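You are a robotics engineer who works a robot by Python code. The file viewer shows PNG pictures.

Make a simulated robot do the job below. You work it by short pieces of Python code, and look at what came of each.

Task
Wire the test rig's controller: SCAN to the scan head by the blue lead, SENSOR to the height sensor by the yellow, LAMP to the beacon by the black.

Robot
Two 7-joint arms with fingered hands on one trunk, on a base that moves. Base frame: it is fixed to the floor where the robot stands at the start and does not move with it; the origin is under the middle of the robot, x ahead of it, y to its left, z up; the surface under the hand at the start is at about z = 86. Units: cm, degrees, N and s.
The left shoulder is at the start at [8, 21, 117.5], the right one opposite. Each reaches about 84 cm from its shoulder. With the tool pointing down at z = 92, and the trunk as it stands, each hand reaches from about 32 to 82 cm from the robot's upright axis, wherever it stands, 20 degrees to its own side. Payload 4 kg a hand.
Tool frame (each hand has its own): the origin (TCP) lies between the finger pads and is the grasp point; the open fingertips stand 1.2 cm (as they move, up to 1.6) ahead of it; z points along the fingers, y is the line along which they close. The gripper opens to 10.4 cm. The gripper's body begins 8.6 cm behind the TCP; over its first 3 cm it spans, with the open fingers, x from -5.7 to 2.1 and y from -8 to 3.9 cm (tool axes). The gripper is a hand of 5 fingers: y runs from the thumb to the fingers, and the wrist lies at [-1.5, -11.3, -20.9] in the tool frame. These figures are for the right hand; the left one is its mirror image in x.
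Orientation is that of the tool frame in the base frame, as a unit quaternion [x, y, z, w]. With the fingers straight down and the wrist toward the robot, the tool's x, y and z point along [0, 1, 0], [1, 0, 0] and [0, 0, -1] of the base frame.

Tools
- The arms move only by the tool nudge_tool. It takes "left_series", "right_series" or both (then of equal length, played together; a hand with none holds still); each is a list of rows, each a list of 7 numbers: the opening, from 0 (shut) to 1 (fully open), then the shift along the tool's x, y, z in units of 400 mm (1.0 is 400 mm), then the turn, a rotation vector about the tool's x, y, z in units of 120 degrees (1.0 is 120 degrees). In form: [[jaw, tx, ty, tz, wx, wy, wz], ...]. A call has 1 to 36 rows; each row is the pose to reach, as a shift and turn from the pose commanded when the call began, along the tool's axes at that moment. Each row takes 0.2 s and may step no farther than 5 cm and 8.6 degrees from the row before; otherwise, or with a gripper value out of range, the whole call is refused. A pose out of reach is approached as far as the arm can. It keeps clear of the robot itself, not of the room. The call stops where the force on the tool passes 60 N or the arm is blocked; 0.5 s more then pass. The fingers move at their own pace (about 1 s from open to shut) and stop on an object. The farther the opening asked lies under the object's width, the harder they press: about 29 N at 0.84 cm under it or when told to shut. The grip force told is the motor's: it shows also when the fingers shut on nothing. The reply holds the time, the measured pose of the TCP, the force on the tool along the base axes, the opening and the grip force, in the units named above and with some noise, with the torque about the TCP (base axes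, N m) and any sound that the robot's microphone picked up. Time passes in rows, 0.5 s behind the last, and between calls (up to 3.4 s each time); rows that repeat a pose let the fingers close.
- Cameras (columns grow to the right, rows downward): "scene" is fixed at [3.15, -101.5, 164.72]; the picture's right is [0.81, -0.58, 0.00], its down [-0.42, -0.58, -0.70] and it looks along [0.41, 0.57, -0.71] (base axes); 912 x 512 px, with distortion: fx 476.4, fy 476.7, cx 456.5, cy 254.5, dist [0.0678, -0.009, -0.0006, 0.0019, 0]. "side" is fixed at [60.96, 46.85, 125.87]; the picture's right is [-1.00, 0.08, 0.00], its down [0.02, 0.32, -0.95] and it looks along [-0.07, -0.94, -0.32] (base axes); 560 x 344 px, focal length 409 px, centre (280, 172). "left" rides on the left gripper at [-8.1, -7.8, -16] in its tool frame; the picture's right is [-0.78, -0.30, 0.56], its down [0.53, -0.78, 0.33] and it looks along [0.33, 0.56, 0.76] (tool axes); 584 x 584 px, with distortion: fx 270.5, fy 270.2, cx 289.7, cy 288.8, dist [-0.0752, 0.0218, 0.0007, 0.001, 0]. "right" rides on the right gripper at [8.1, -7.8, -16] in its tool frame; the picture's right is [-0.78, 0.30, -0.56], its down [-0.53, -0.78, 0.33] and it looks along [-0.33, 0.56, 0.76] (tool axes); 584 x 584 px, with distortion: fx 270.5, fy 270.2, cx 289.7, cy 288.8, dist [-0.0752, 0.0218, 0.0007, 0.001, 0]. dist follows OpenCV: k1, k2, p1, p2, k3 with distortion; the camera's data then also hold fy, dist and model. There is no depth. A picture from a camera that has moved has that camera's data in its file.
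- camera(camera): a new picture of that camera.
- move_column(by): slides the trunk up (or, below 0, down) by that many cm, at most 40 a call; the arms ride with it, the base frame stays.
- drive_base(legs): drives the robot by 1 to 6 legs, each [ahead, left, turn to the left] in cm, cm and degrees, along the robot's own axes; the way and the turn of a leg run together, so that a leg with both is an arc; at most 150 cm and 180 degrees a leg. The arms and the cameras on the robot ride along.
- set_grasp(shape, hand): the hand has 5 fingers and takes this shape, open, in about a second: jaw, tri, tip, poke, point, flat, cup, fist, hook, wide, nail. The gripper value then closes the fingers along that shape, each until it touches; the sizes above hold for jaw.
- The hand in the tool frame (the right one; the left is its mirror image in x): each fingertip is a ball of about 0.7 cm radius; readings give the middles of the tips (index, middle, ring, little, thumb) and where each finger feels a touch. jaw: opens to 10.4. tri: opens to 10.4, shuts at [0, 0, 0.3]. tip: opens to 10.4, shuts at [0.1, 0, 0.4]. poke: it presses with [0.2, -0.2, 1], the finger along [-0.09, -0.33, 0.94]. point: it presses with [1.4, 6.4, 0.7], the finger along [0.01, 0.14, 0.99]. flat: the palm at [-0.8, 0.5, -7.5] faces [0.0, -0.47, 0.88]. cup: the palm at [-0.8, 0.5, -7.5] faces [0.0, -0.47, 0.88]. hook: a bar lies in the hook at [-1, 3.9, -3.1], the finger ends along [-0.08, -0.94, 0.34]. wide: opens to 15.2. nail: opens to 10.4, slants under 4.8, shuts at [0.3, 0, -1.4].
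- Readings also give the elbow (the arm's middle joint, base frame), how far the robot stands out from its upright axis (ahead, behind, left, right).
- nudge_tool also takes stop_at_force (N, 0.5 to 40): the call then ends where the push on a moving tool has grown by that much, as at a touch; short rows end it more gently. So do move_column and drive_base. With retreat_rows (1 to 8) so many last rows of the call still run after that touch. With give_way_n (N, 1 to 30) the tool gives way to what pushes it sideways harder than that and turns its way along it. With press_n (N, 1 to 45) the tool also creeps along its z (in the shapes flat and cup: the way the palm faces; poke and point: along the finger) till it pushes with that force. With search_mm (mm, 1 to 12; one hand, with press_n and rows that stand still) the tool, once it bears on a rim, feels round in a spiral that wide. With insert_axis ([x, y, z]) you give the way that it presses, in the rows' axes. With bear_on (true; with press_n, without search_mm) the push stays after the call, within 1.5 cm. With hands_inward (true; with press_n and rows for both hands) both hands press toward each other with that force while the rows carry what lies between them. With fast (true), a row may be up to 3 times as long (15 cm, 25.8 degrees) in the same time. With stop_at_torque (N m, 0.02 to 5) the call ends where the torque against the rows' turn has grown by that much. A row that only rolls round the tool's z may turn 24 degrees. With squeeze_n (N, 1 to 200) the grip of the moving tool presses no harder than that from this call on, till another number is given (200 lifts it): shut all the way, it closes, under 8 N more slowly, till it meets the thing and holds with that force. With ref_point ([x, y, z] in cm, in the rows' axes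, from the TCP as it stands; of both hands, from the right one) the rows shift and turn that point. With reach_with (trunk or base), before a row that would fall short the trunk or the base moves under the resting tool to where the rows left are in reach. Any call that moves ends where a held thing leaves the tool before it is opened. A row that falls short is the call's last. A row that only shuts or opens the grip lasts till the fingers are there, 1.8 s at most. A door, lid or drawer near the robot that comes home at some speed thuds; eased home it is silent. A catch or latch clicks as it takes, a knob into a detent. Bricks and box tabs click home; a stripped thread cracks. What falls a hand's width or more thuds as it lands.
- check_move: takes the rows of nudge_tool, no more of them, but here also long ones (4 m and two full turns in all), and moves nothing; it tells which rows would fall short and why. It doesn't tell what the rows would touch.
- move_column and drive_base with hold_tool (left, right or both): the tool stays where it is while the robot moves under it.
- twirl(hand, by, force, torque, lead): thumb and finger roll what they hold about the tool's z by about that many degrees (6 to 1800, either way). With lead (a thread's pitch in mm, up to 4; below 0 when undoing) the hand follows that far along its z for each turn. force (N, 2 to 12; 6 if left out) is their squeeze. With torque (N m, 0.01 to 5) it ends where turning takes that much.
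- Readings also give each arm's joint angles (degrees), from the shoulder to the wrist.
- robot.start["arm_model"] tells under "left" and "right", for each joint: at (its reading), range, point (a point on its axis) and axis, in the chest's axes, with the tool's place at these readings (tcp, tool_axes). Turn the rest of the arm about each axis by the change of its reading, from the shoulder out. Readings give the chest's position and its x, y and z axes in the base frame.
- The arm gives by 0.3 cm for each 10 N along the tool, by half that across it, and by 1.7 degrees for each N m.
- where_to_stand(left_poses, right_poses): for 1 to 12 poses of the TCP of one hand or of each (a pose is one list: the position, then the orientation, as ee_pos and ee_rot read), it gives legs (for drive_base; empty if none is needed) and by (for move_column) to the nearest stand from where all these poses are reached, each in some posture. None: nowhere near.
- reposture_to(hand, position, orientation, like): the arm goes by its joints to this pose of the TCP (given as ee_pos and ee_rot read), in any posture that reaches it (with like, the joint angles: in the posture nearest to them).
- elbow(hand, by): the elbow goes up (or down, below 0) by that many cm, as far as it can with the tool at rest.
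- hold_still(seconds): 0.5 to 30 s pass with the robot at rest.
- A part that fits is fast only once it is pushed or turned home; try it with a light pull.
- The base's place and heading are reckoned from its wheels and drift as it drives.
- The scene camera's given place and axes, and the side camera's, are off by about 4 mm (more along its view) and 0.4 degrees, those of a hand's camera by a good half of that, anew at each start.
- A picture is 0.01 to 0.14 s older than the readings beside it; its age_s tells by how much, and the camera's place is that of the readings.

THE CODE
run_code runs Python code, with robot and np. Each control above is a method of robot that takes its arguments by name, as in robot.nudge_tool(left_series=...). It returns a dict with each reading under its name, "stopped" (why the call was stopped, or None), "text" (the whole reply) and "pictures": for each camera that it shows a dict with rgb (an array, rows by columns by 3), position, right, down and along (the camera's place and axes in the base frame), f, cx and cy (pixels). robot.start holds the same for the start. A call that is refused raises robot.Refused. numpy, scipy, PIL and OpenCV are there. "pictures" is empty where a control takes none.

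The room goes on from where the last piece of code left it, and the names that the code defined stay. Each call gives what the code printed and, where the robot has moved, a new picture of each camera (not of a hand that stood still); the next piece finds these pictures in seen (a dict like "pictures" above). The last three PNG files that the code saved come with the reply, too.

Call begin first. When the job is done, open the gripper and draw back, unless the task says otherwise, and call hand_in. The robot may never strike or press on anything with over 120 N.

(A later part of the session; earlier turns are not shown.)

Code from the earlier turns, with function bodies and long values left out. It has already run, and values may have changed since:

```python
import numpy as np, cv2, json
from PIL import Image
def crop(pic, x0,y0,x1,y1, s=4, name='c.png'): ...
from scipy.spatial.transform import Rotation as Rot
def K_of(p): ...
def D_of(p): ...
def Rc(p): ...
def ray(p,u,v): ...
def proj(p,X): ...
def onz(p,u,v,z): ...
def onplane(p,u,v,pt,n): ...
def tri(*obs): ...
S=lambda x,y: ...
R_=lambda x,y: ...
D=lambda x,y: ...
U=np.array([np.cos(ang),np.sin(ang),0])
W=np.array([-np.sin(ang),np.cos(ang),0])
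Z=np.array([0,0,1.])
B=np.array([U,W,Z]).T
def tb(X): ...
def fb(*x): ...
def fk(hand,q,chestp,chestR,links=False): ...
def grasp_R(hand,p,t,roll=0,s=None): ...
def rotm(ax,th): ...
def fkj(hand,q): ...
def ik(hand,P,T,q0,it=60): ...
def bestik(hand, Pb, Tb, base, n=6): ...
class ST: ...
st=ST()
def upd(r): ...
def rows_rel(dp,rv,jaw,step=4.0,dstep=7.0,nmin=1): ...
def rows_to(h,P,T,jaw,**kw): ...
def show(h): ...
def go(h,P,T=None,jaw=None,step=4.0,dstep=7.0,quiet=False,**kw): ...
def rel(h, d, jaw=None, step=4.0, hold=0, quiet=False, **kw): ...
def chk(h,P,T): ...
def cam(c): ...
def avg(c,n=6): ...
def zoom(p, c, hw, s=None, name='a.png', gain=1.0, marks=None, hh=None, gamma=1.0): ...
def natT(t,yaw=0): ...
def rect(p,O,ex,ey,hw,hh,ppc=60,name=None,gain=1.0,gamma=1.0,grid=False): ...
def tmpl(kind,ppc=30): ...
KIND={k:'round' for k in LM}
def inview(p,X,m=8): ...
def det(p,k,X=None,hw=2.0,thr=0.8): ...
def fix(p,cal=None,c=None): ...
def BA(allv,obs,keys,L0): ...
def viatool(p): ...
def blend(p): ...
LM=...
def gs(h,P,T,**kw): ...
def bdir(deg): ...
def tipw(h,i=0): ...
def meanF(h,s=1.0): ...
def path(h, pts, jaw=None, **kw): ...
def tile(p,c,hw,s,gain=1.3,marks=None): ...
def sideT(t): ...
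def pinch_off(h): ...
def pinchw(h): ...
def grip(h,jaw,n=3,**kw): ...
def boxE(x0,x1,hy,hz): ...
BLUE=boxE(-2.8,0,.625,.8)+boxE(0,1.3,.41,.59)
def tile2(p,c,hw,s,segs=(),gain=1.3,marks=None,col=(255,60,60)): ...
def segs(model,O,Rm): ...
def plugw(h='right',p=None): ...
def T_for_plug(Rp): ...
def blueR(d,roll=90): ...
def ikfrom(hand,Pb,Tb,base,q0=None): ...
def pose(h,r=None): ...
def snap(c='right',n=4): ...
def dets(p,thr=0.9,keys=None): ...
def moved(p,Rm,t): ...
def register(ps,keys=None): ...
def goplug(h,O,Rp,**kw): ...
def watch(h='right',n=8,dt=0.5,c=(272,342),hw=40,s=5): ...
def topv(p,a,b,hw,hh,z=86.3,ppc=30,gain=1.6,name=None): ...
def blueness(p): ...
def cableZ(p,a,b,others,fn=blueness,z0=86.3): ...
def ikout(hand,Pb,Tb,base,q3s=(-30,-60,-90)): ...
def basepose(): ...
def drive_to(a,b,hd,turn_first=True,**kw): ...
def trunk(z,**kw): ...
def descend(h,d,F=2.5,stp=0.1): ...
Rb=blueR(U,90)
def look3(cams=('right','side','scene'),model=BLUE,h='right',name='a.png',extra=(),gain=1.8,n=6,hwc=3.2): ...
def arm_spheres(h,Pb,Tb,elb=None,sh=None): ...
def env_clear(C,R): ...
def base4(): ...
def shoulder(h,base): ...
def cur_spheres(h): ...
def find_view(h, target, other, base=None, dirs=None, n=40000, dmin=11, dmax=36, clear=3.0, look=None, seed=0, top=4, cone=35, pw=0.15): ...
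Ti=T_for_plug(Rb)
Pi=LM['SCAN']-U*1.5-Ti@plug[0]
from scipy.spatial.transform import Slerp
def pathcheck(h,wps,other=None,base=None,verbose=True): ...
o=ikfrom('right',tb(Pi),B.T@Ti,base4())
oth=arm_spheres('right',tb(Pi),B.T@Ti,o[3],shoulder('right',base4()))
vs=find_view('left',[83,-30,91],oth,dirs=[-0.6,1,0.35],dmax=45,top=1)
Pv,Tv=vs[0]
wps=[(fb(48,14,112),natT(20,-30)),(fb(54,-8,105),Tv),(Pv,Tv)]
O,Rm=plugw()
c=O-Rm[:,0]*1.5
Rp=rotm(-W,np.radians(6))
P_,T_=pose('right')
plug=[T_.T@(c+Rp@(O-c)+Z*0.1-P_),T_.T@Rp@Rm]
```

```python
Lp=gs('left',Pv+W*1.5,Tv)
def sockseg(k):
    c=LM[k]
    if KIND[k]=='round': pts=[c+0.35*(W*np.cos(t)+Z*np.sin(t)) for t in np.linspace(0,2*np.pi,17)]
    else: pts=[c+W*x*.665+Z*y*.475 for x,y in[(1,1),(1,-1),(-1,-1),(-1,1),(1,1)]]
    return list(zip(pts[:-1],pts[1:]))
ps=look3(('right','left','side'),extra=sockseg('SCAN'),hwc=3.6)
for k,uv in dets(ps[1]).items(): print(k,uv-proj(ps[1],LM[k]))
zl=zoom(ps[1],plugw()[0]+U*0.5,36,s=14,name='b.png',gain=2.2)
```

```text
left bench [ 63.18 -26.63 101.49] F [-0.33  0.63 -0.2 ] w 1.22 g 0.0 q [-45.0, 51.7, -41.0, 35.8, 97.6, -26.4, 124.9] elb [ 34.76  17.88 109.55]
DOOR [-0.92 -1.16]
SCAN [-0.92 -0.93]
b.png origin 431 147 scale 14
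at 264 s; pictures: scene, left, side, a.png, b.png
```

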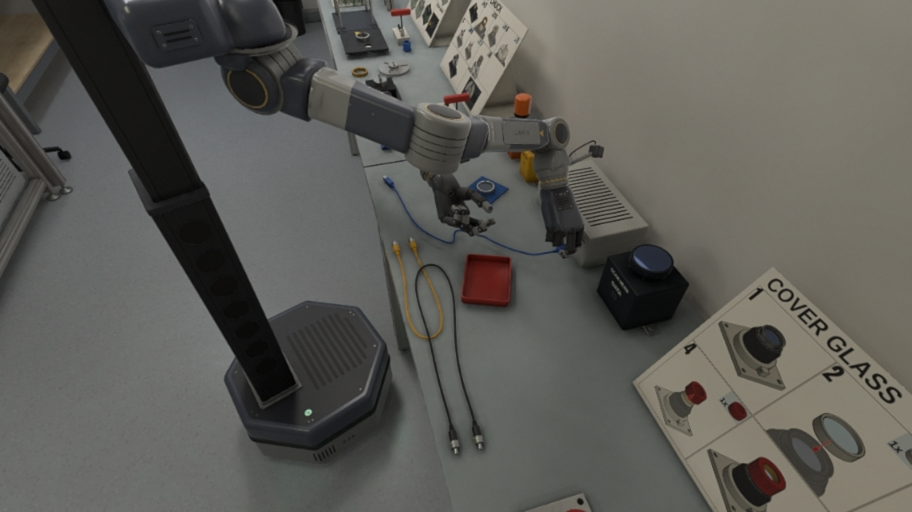

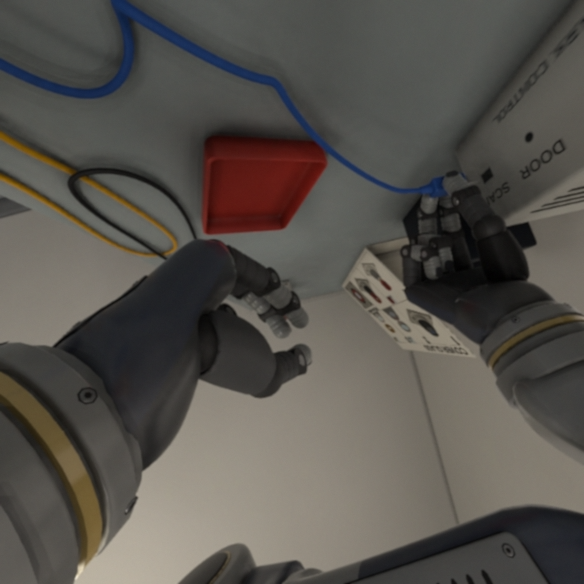

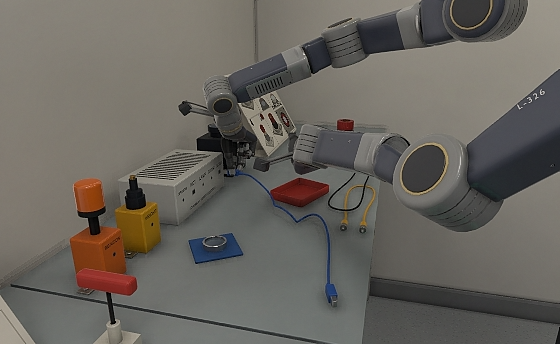

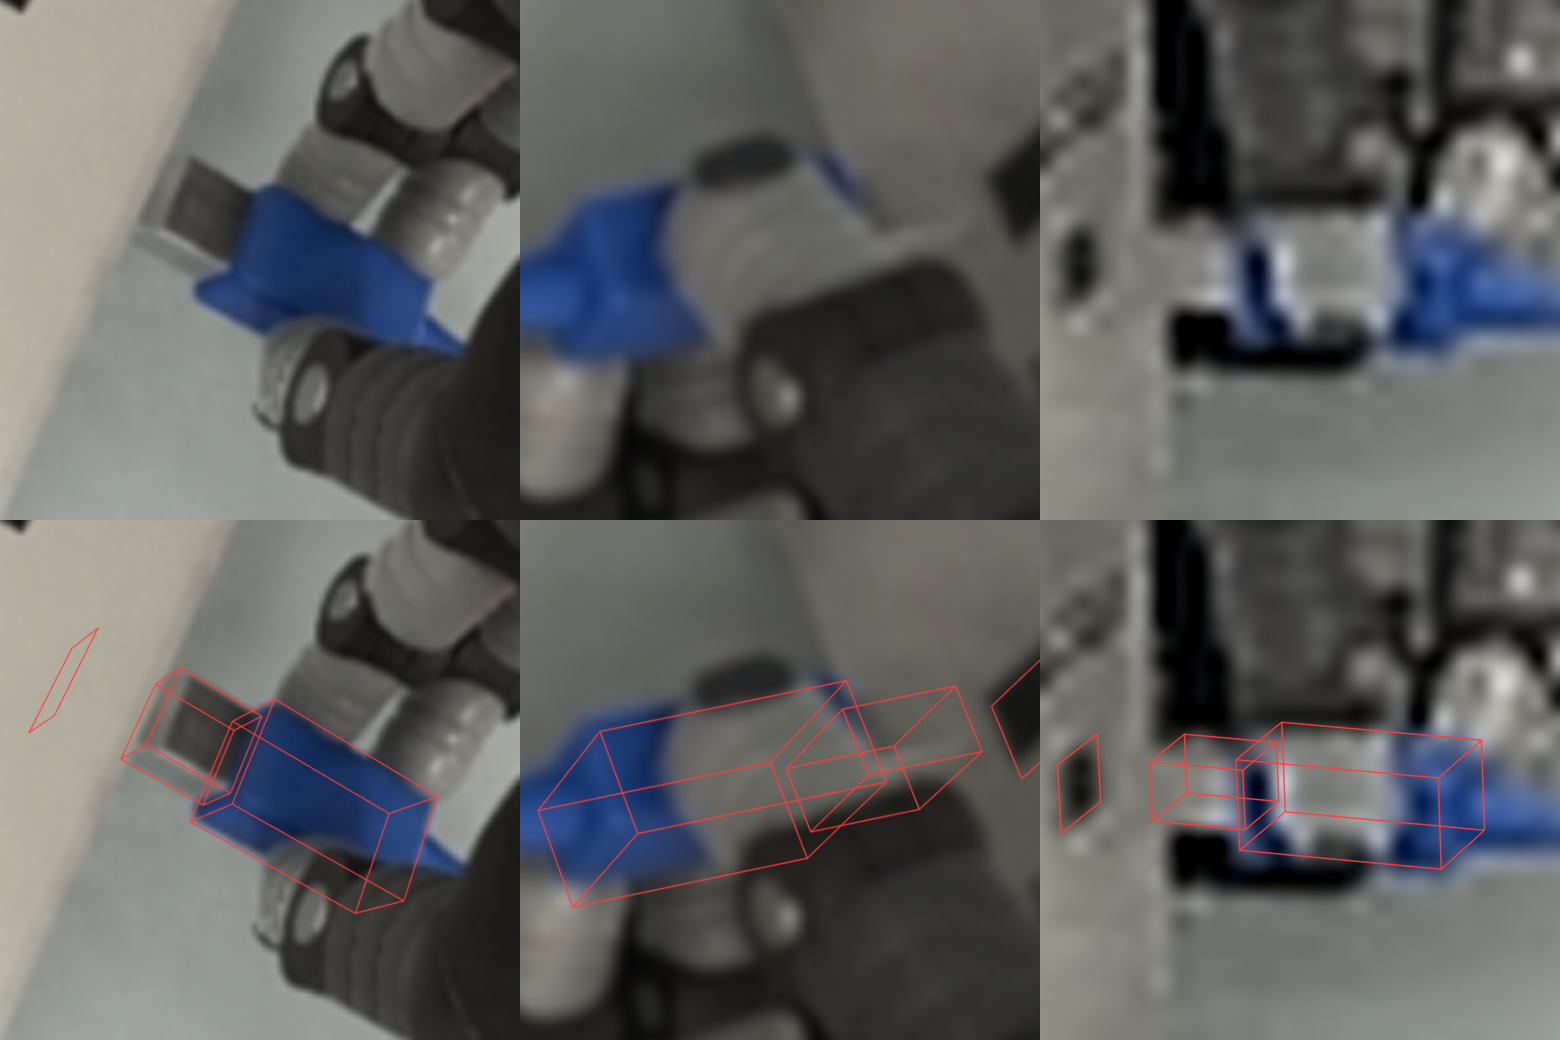

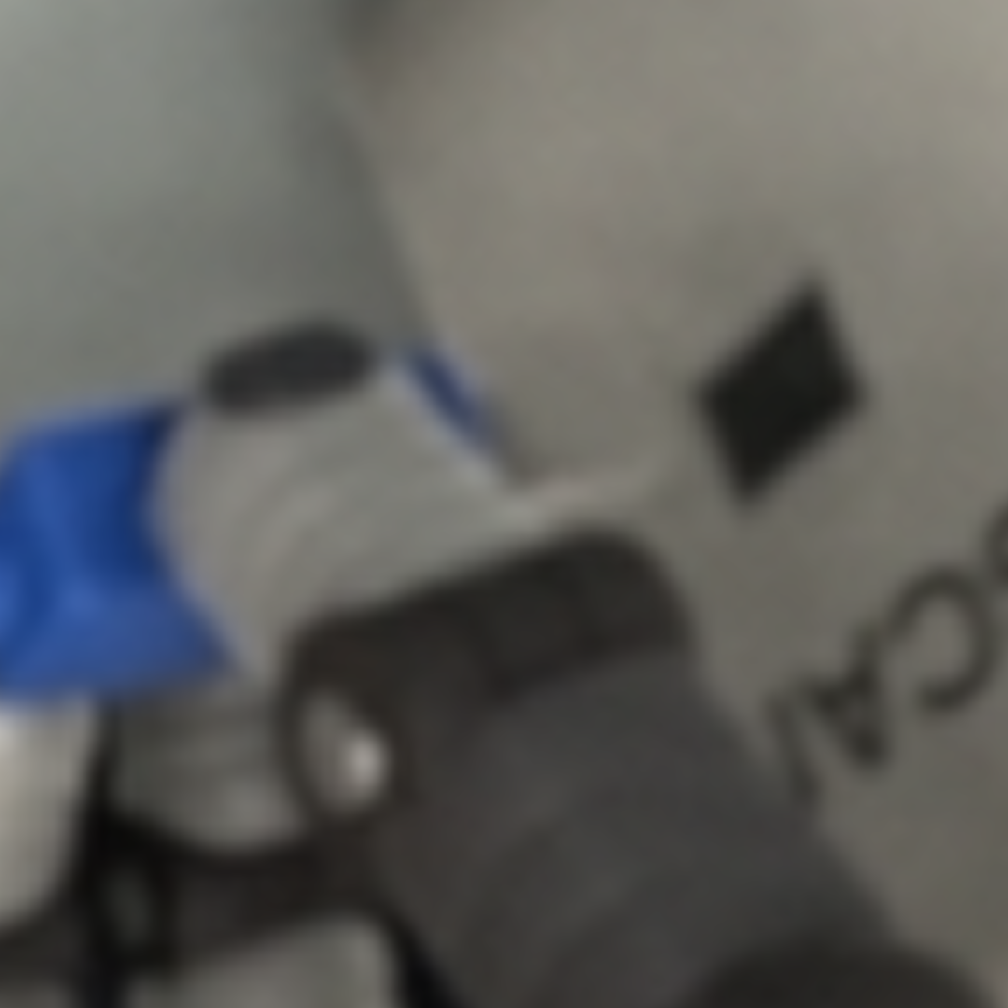

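```python
def creep(h,d,F=3,stp=0.08,v=None):
    v=U if v is None else v;n=int(np.ceil(d/stp));return path(h,[v*d*k/n for k in range(1,n+1)],stop_at_force=F)
def nose(h='right',L=1.3):
    O,Rm=plugw(h);return tb(O+Rm[:,0]*L)
print(nose())
rel('right',[0.7,0.08,-0.05],step=0.2,quiet=True);print(nose())
creep('right',1.6);print(meanF('right'),nose(),st.r['right_moment'],st.r['right_fingertips'])
ps=look3(('right','left','side'),extra=sockseg('SCAN'),hwc=3.6)
```

```text
[ 82.61 -30.15  91.2 ]
[ 83.28 -29.97  90.98]
STOPPED: stopped in row 14 (right hand): the force on the tool changed by as much as was asked; the commanded pose now lies on the row's line, as far along as the tool got
[-2.32  0.44 -0.37] [ 84.22 -30.04  91.1 ] [-0.01, 0.0, 0.06] [[0.78, 1.21, 0.46], [-0.88, 1.28, 0.4], [-2.49, -0.35, -6.6], [-3.65, -0.63, -7.12], [-0.04, -1.25, 0.28]]
at 270 s; pictures: scene, right, side, a.png
```

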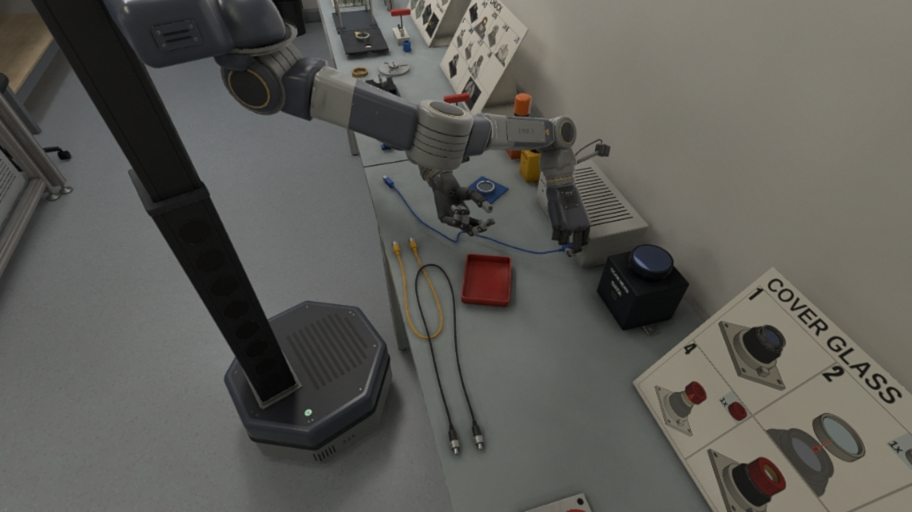

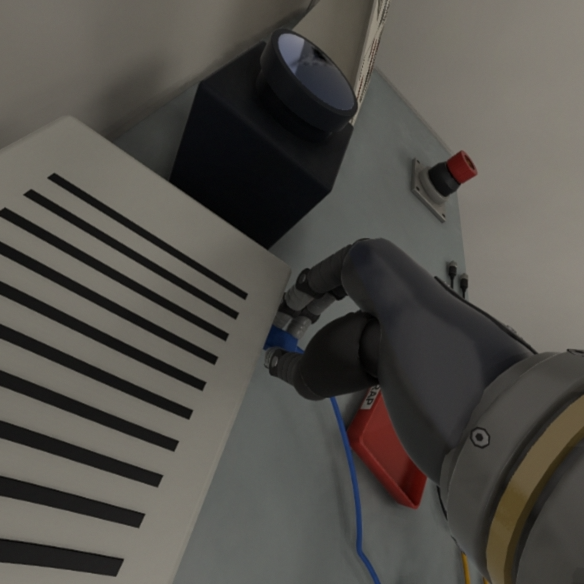

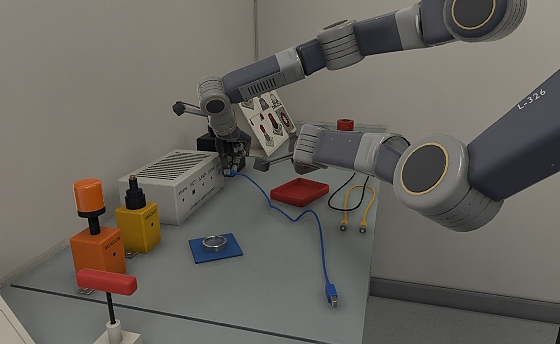

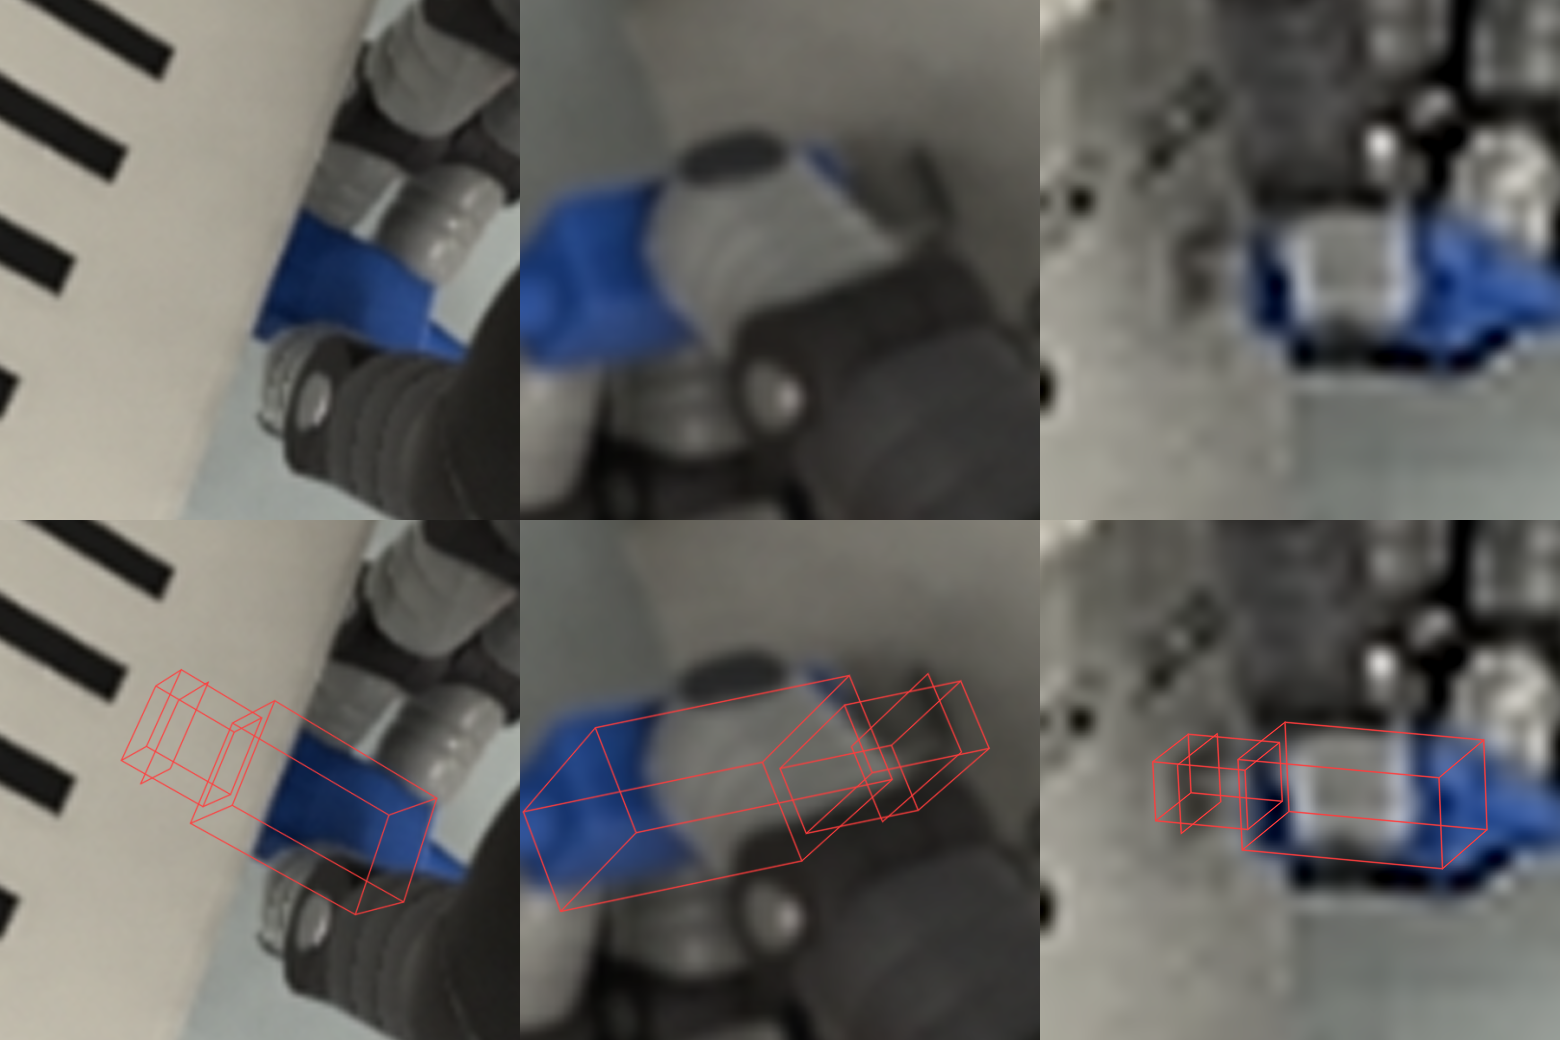

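```python
def status(h='right'):
    F=meanF(h,0.8);f=np.array(st.r[h+'_fingertips']);print('F',F,'M',tb(st.r[h+'_moment']),'nose',nose(h),'tips',f[0],f[1],f[4],'w',st.r[h+'_width'])
creep('right',0.7,F=6,stp=0.05);status()
ps=look3(('right','left','side'),extra=sockseg('SCAN'),hwc=3.6)
```

```text
F [-7.5  -0.22  0.68] M [-0.02  0.03 -0.01] nose [ 84.5  -30.18  91.04] tips [0.77 1.1  0.39] [-0.88  1.28  0.4 ] [-0.08 -1.28  0.33] w 0.92
at 274 s; pictures: scene, right, side, a.png
```

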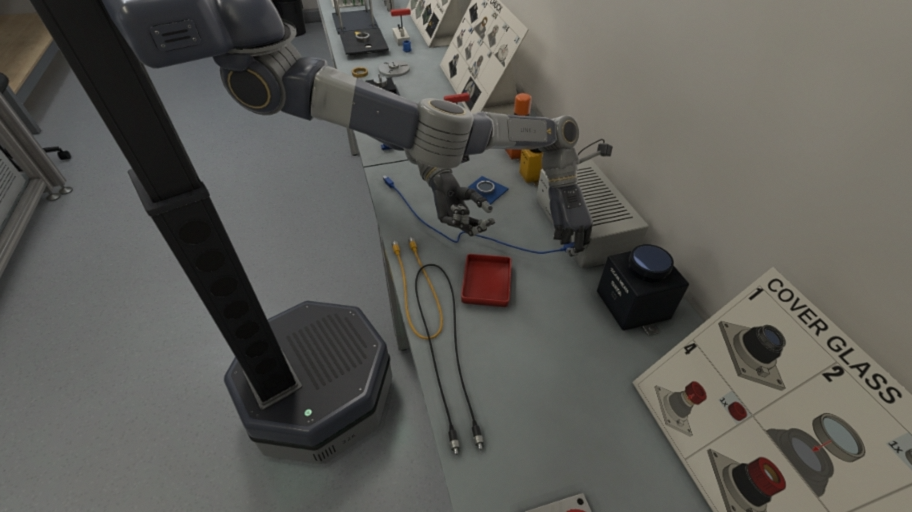

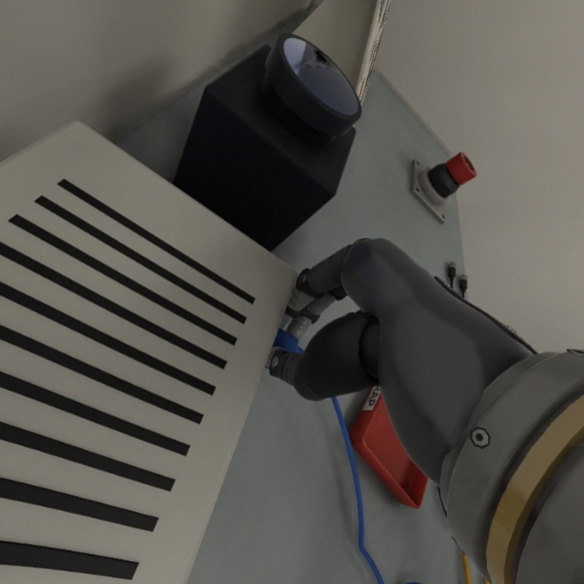

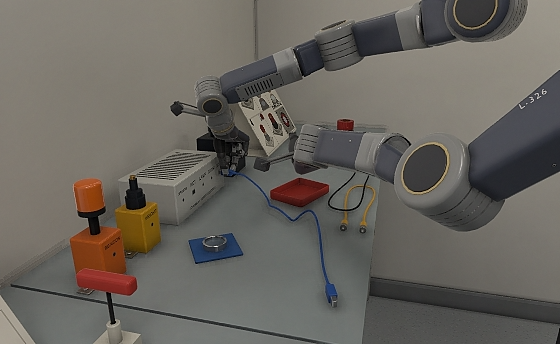

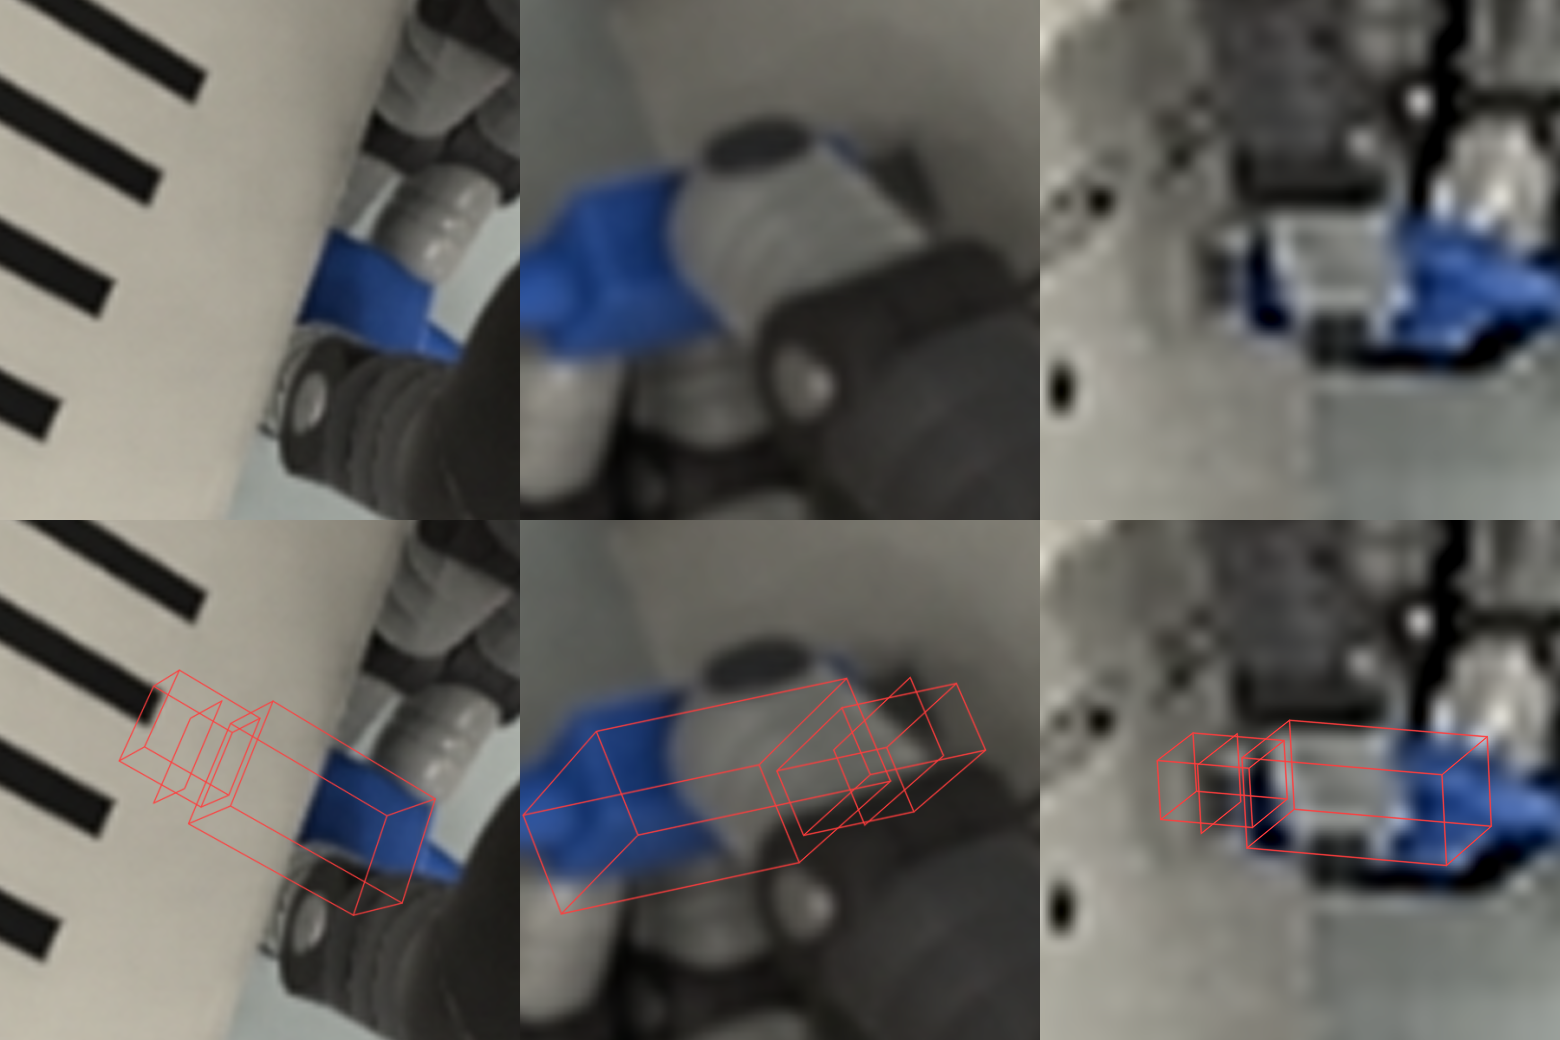

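```python
for k in range(2):
    creep('right',0.35,F=7,stp=0.05);status();print(st.r.get('right_touch'))
ps=look3(('right','left','side'),extra=sockseg('SCAN'),hwc=3.6)
```

```text
F [-11.71  -0.07   1.66] M [0.02 0.04 0.03] nose [ 84.73 -30.12  91.01] tips [0.77 1.1  0.39] [-0.93  1.36  0.29] [-0.13 -1.45  0.27] w 0.98
[[0.8, 0.67, 0.38], [-0.92, 0.79, 0.3], None, None, [-0.08, -0.88, 0.36]]
>> heard: snap
F [-12.87   0.88   1.98] M [ 0.01 -0.04 -0.05] nose [ 85.02 -30.08  91.12] tips [0.77 1.1  0.39] [-0.93  1.36  0.29] [ 0.03 -1.45  0.3 ] w 0.97
[[0.77, 0.71, 0.44], [-0.85, 0.79, 0.34], None, None, [0.03, -0.89, 0.26]]
at 279 s; pictures: scene, right, side, a.png
```

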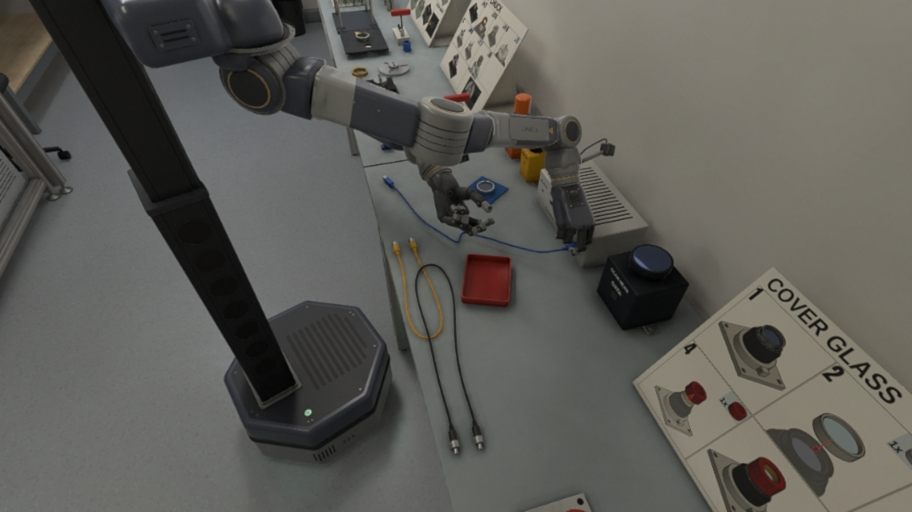

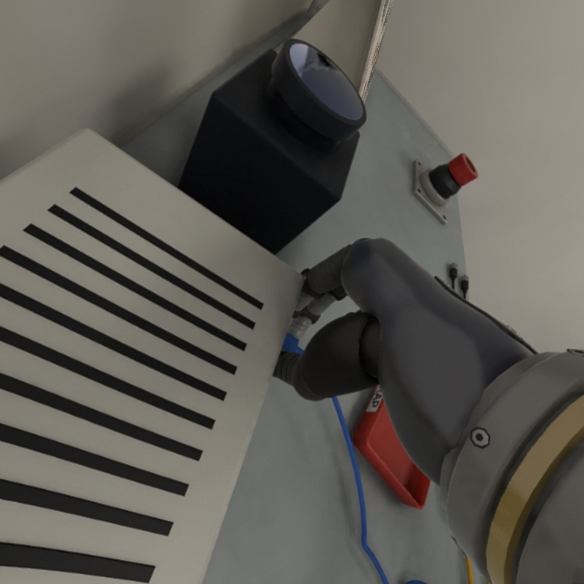

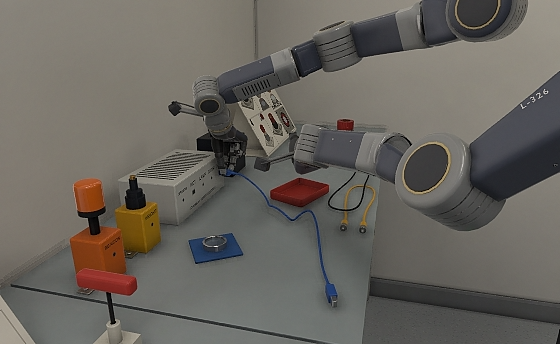

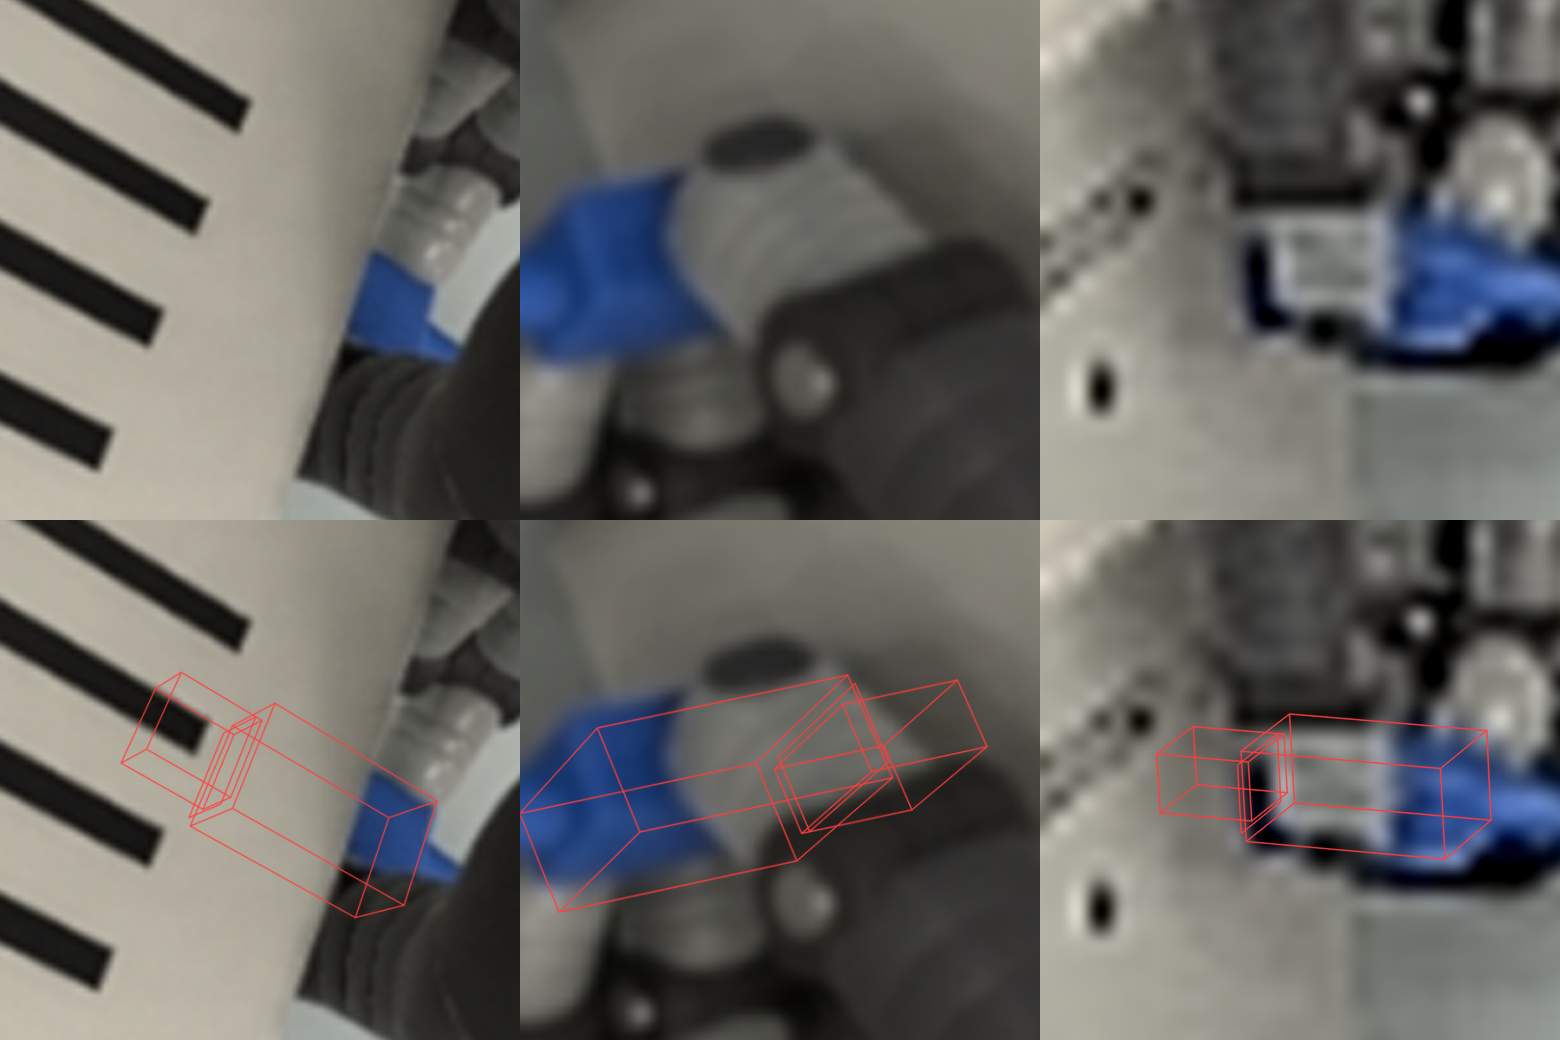

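```python
creep('right',0.15,F=4,stp=0.03);status()
creep('right',0.3,F=30,stp=0.05,v=-U);status()
creep('right',0.2,F=4,stp=0.025,v=-U);status()
```

```text
F [-15.01   1.13   2.27] M [ 0.03 -0.11 -0.04] nose [ 85.07 -30.02  91.11] tips [0.77 1.1  0.39] [-0.86  1.11  0.32] [ 0.03 -1.45  0.3 ] w 0.97
F [-9.58  1.16  2.14] M [ 0.03 -0.05 -0.05] nose [ 85.   -29.99  91.09] tips [0.77 1.1  0.39] [-0.86  1.11  0.32] [ 0.03 -1.45  0.3 ] w 0.97
F [-6.28  1.15  1.09] M [ 0.01 -0.04 -0.06] nose [ 85.04 -30.03  91.13] tips [0.77 1.1  0.39] [-0.79  1.2   0.29] [ 0.03 -1.45  0.3 ] w 0.89
at 286 s; pictures: scene, side
```

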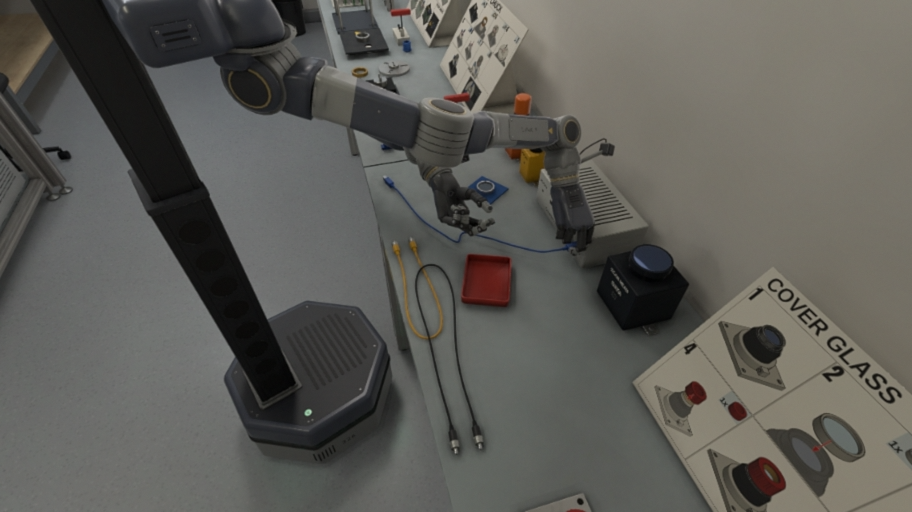

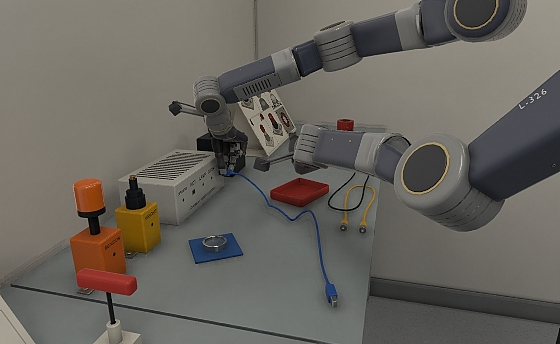

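```python
creep('right',0.55,F=12,stp=0.04,v=-U);status()
F=tb(st.r['right_mean force'])
if F[0]>0.8: creep('right',F[0]/17,F=12,stp=0.04);status()
grip('right',0.27,n=5)
rel('right',[-0.6,0,3.5],step=0.4,stop_at_force=4);rel('right',[-3,0,6],step=1.5)
Lp=snap('left',6);Sp=snap('side',6)
sg=segs(BLUE[:12],LM['SCAN'],Rb)
Image.fromarray(np.hstack([tile2(Lp,LM['SCAN']-U,30,12,sg,gain=2),tile2(Sp,LM['SCAN']-U,18,20,sg,gain=1.4)])).save('a.png')
```

```text
F [5.56 1.55 0.05] M [-0.   -0.02  0.04] nose [ 84.92 -29.93  91.19] tips [0.76 1.22 0.4 ] [-0.82  1.19  0.38] [ 0.1  -1.44  0.26] w 0.89
F [1.4  0.85 1.18] M [-0.03 -0.01 -0.03] nose [ 84.87 -30.    91.08] tips [0.86 1.21 0.49] [-0.89  1.23  0.39] [-0.03 -1.3   0.29] w 0.83
w 2.52 g 0.1 tips [0.92, 2.05, 0.44] [-0.89, 2.06, 0.38] [0.01, -2.17, 0.27] touch None F [0.05 0.19 0.32]
right bench [ 81.53 -30.23  94.96] F [-0.22  0.03  0.  ] w 2.52 g 0.1 q [49.5, 80.3, -104.2, 46.8, 57.3, -86.3, 115.6] elb [ 52.74 -29.62 125.26]
right bench [ 78.39 -30.04 101.16] F [-0.06 -0.44 -0.6 ] w 2.52 g 0.0 q [57.2, 87.9, -102.1, 62.5, 60.3, -94.4, 118.2] elb [ 50.57 -33.22 128.4 ]
at 298 s; pictures: scene, right, side, a.png
```

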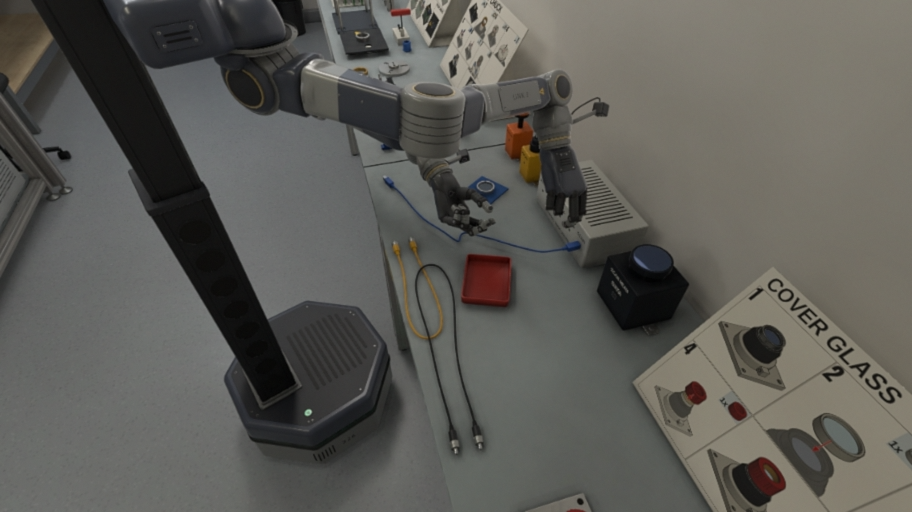

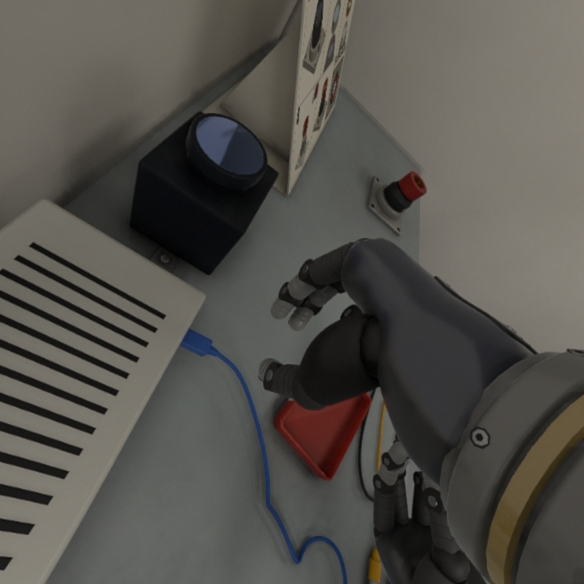

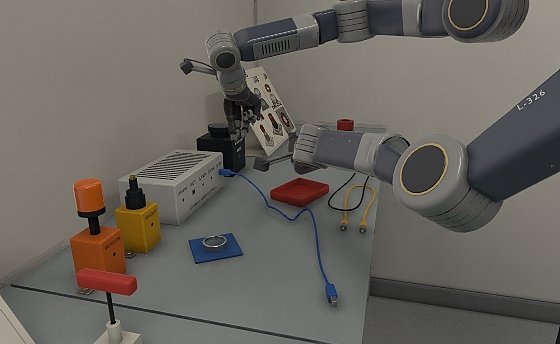

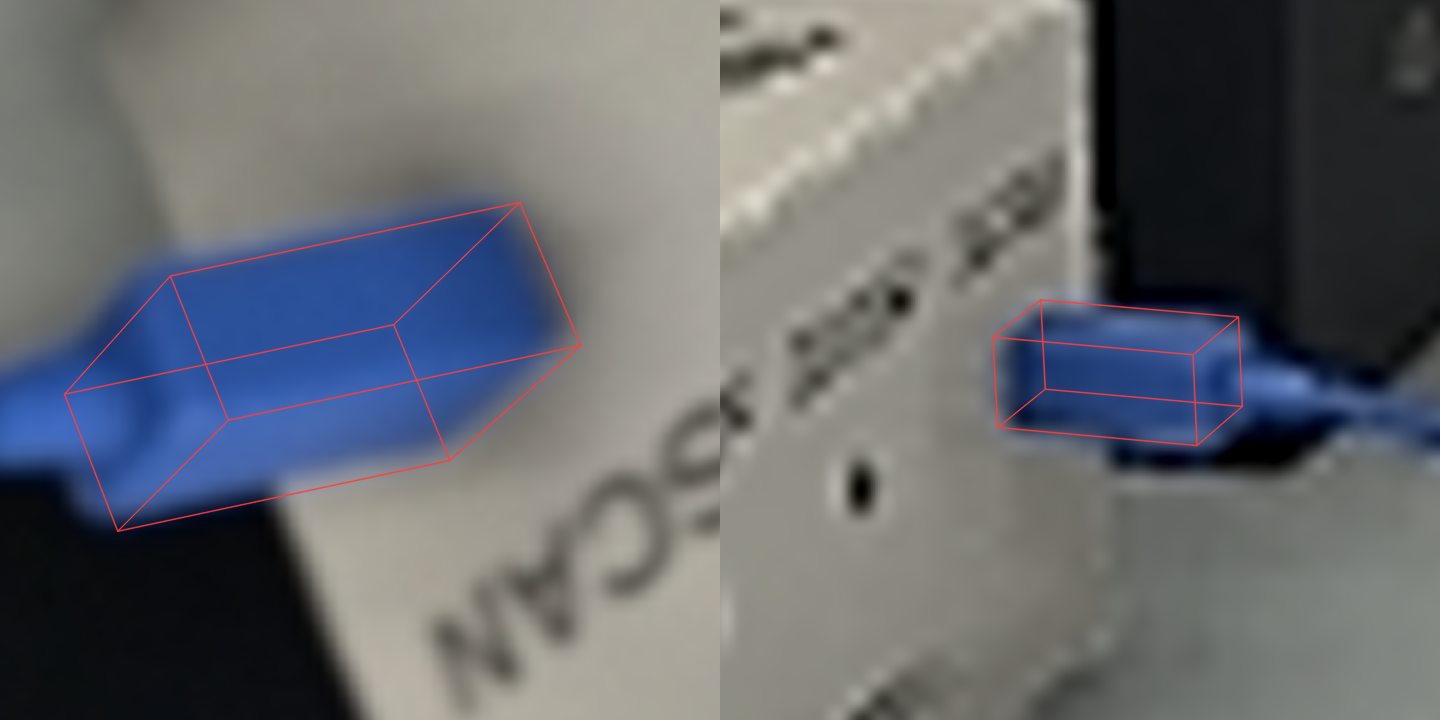

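```python
go('left',fb(54,-8,105),Tv,quiet=True);go('left',fb(45,16,113),natT(10,-20),quiet=True);go('left',fb(27,48,122),natT(0,20))
p=gs('right',fb(74.5,-33,93),grasp_R('right',U,0))
print(tb(p['position']));zoom(p,LM['SCAN']-U,40,name='a.png',gain=2);topv(p,82,-30,4,4,z=91.68,ppc=100,name='b.png',gain=2);
```

```text
>> left hand out of reach, approached as far as the arm can: row 3 (row 3: the arm would meet the robot's body; short by 1.7 cm and 2.0 degrees)
left bench [ 40.39  24.51 115.41] F [-0.23  0.34  0.5 ] w 1.22 g 0.0 q [53.9, 75.3, -61.6, 144.6, 67.3, -91.9, 50.7] elb [ 20.41  54.52 120.76]
   err 27.83 cm 30.5 deg
right bench [ 74.34 -33.12  93.08] F [ 0.26 -0.44  0.1 ] w 2.52 g 0.1 q [63.9, 79.2, -107.8, 66.0, 53.7, -87.3, 121.9] elb [ 47.63 -34.84 124.51]
[ 82.18 -25.47 108.99]
a.png origin 100 283 scale 12
at 309 s; pictures: scene, right, left, side, a.png, b.png
```

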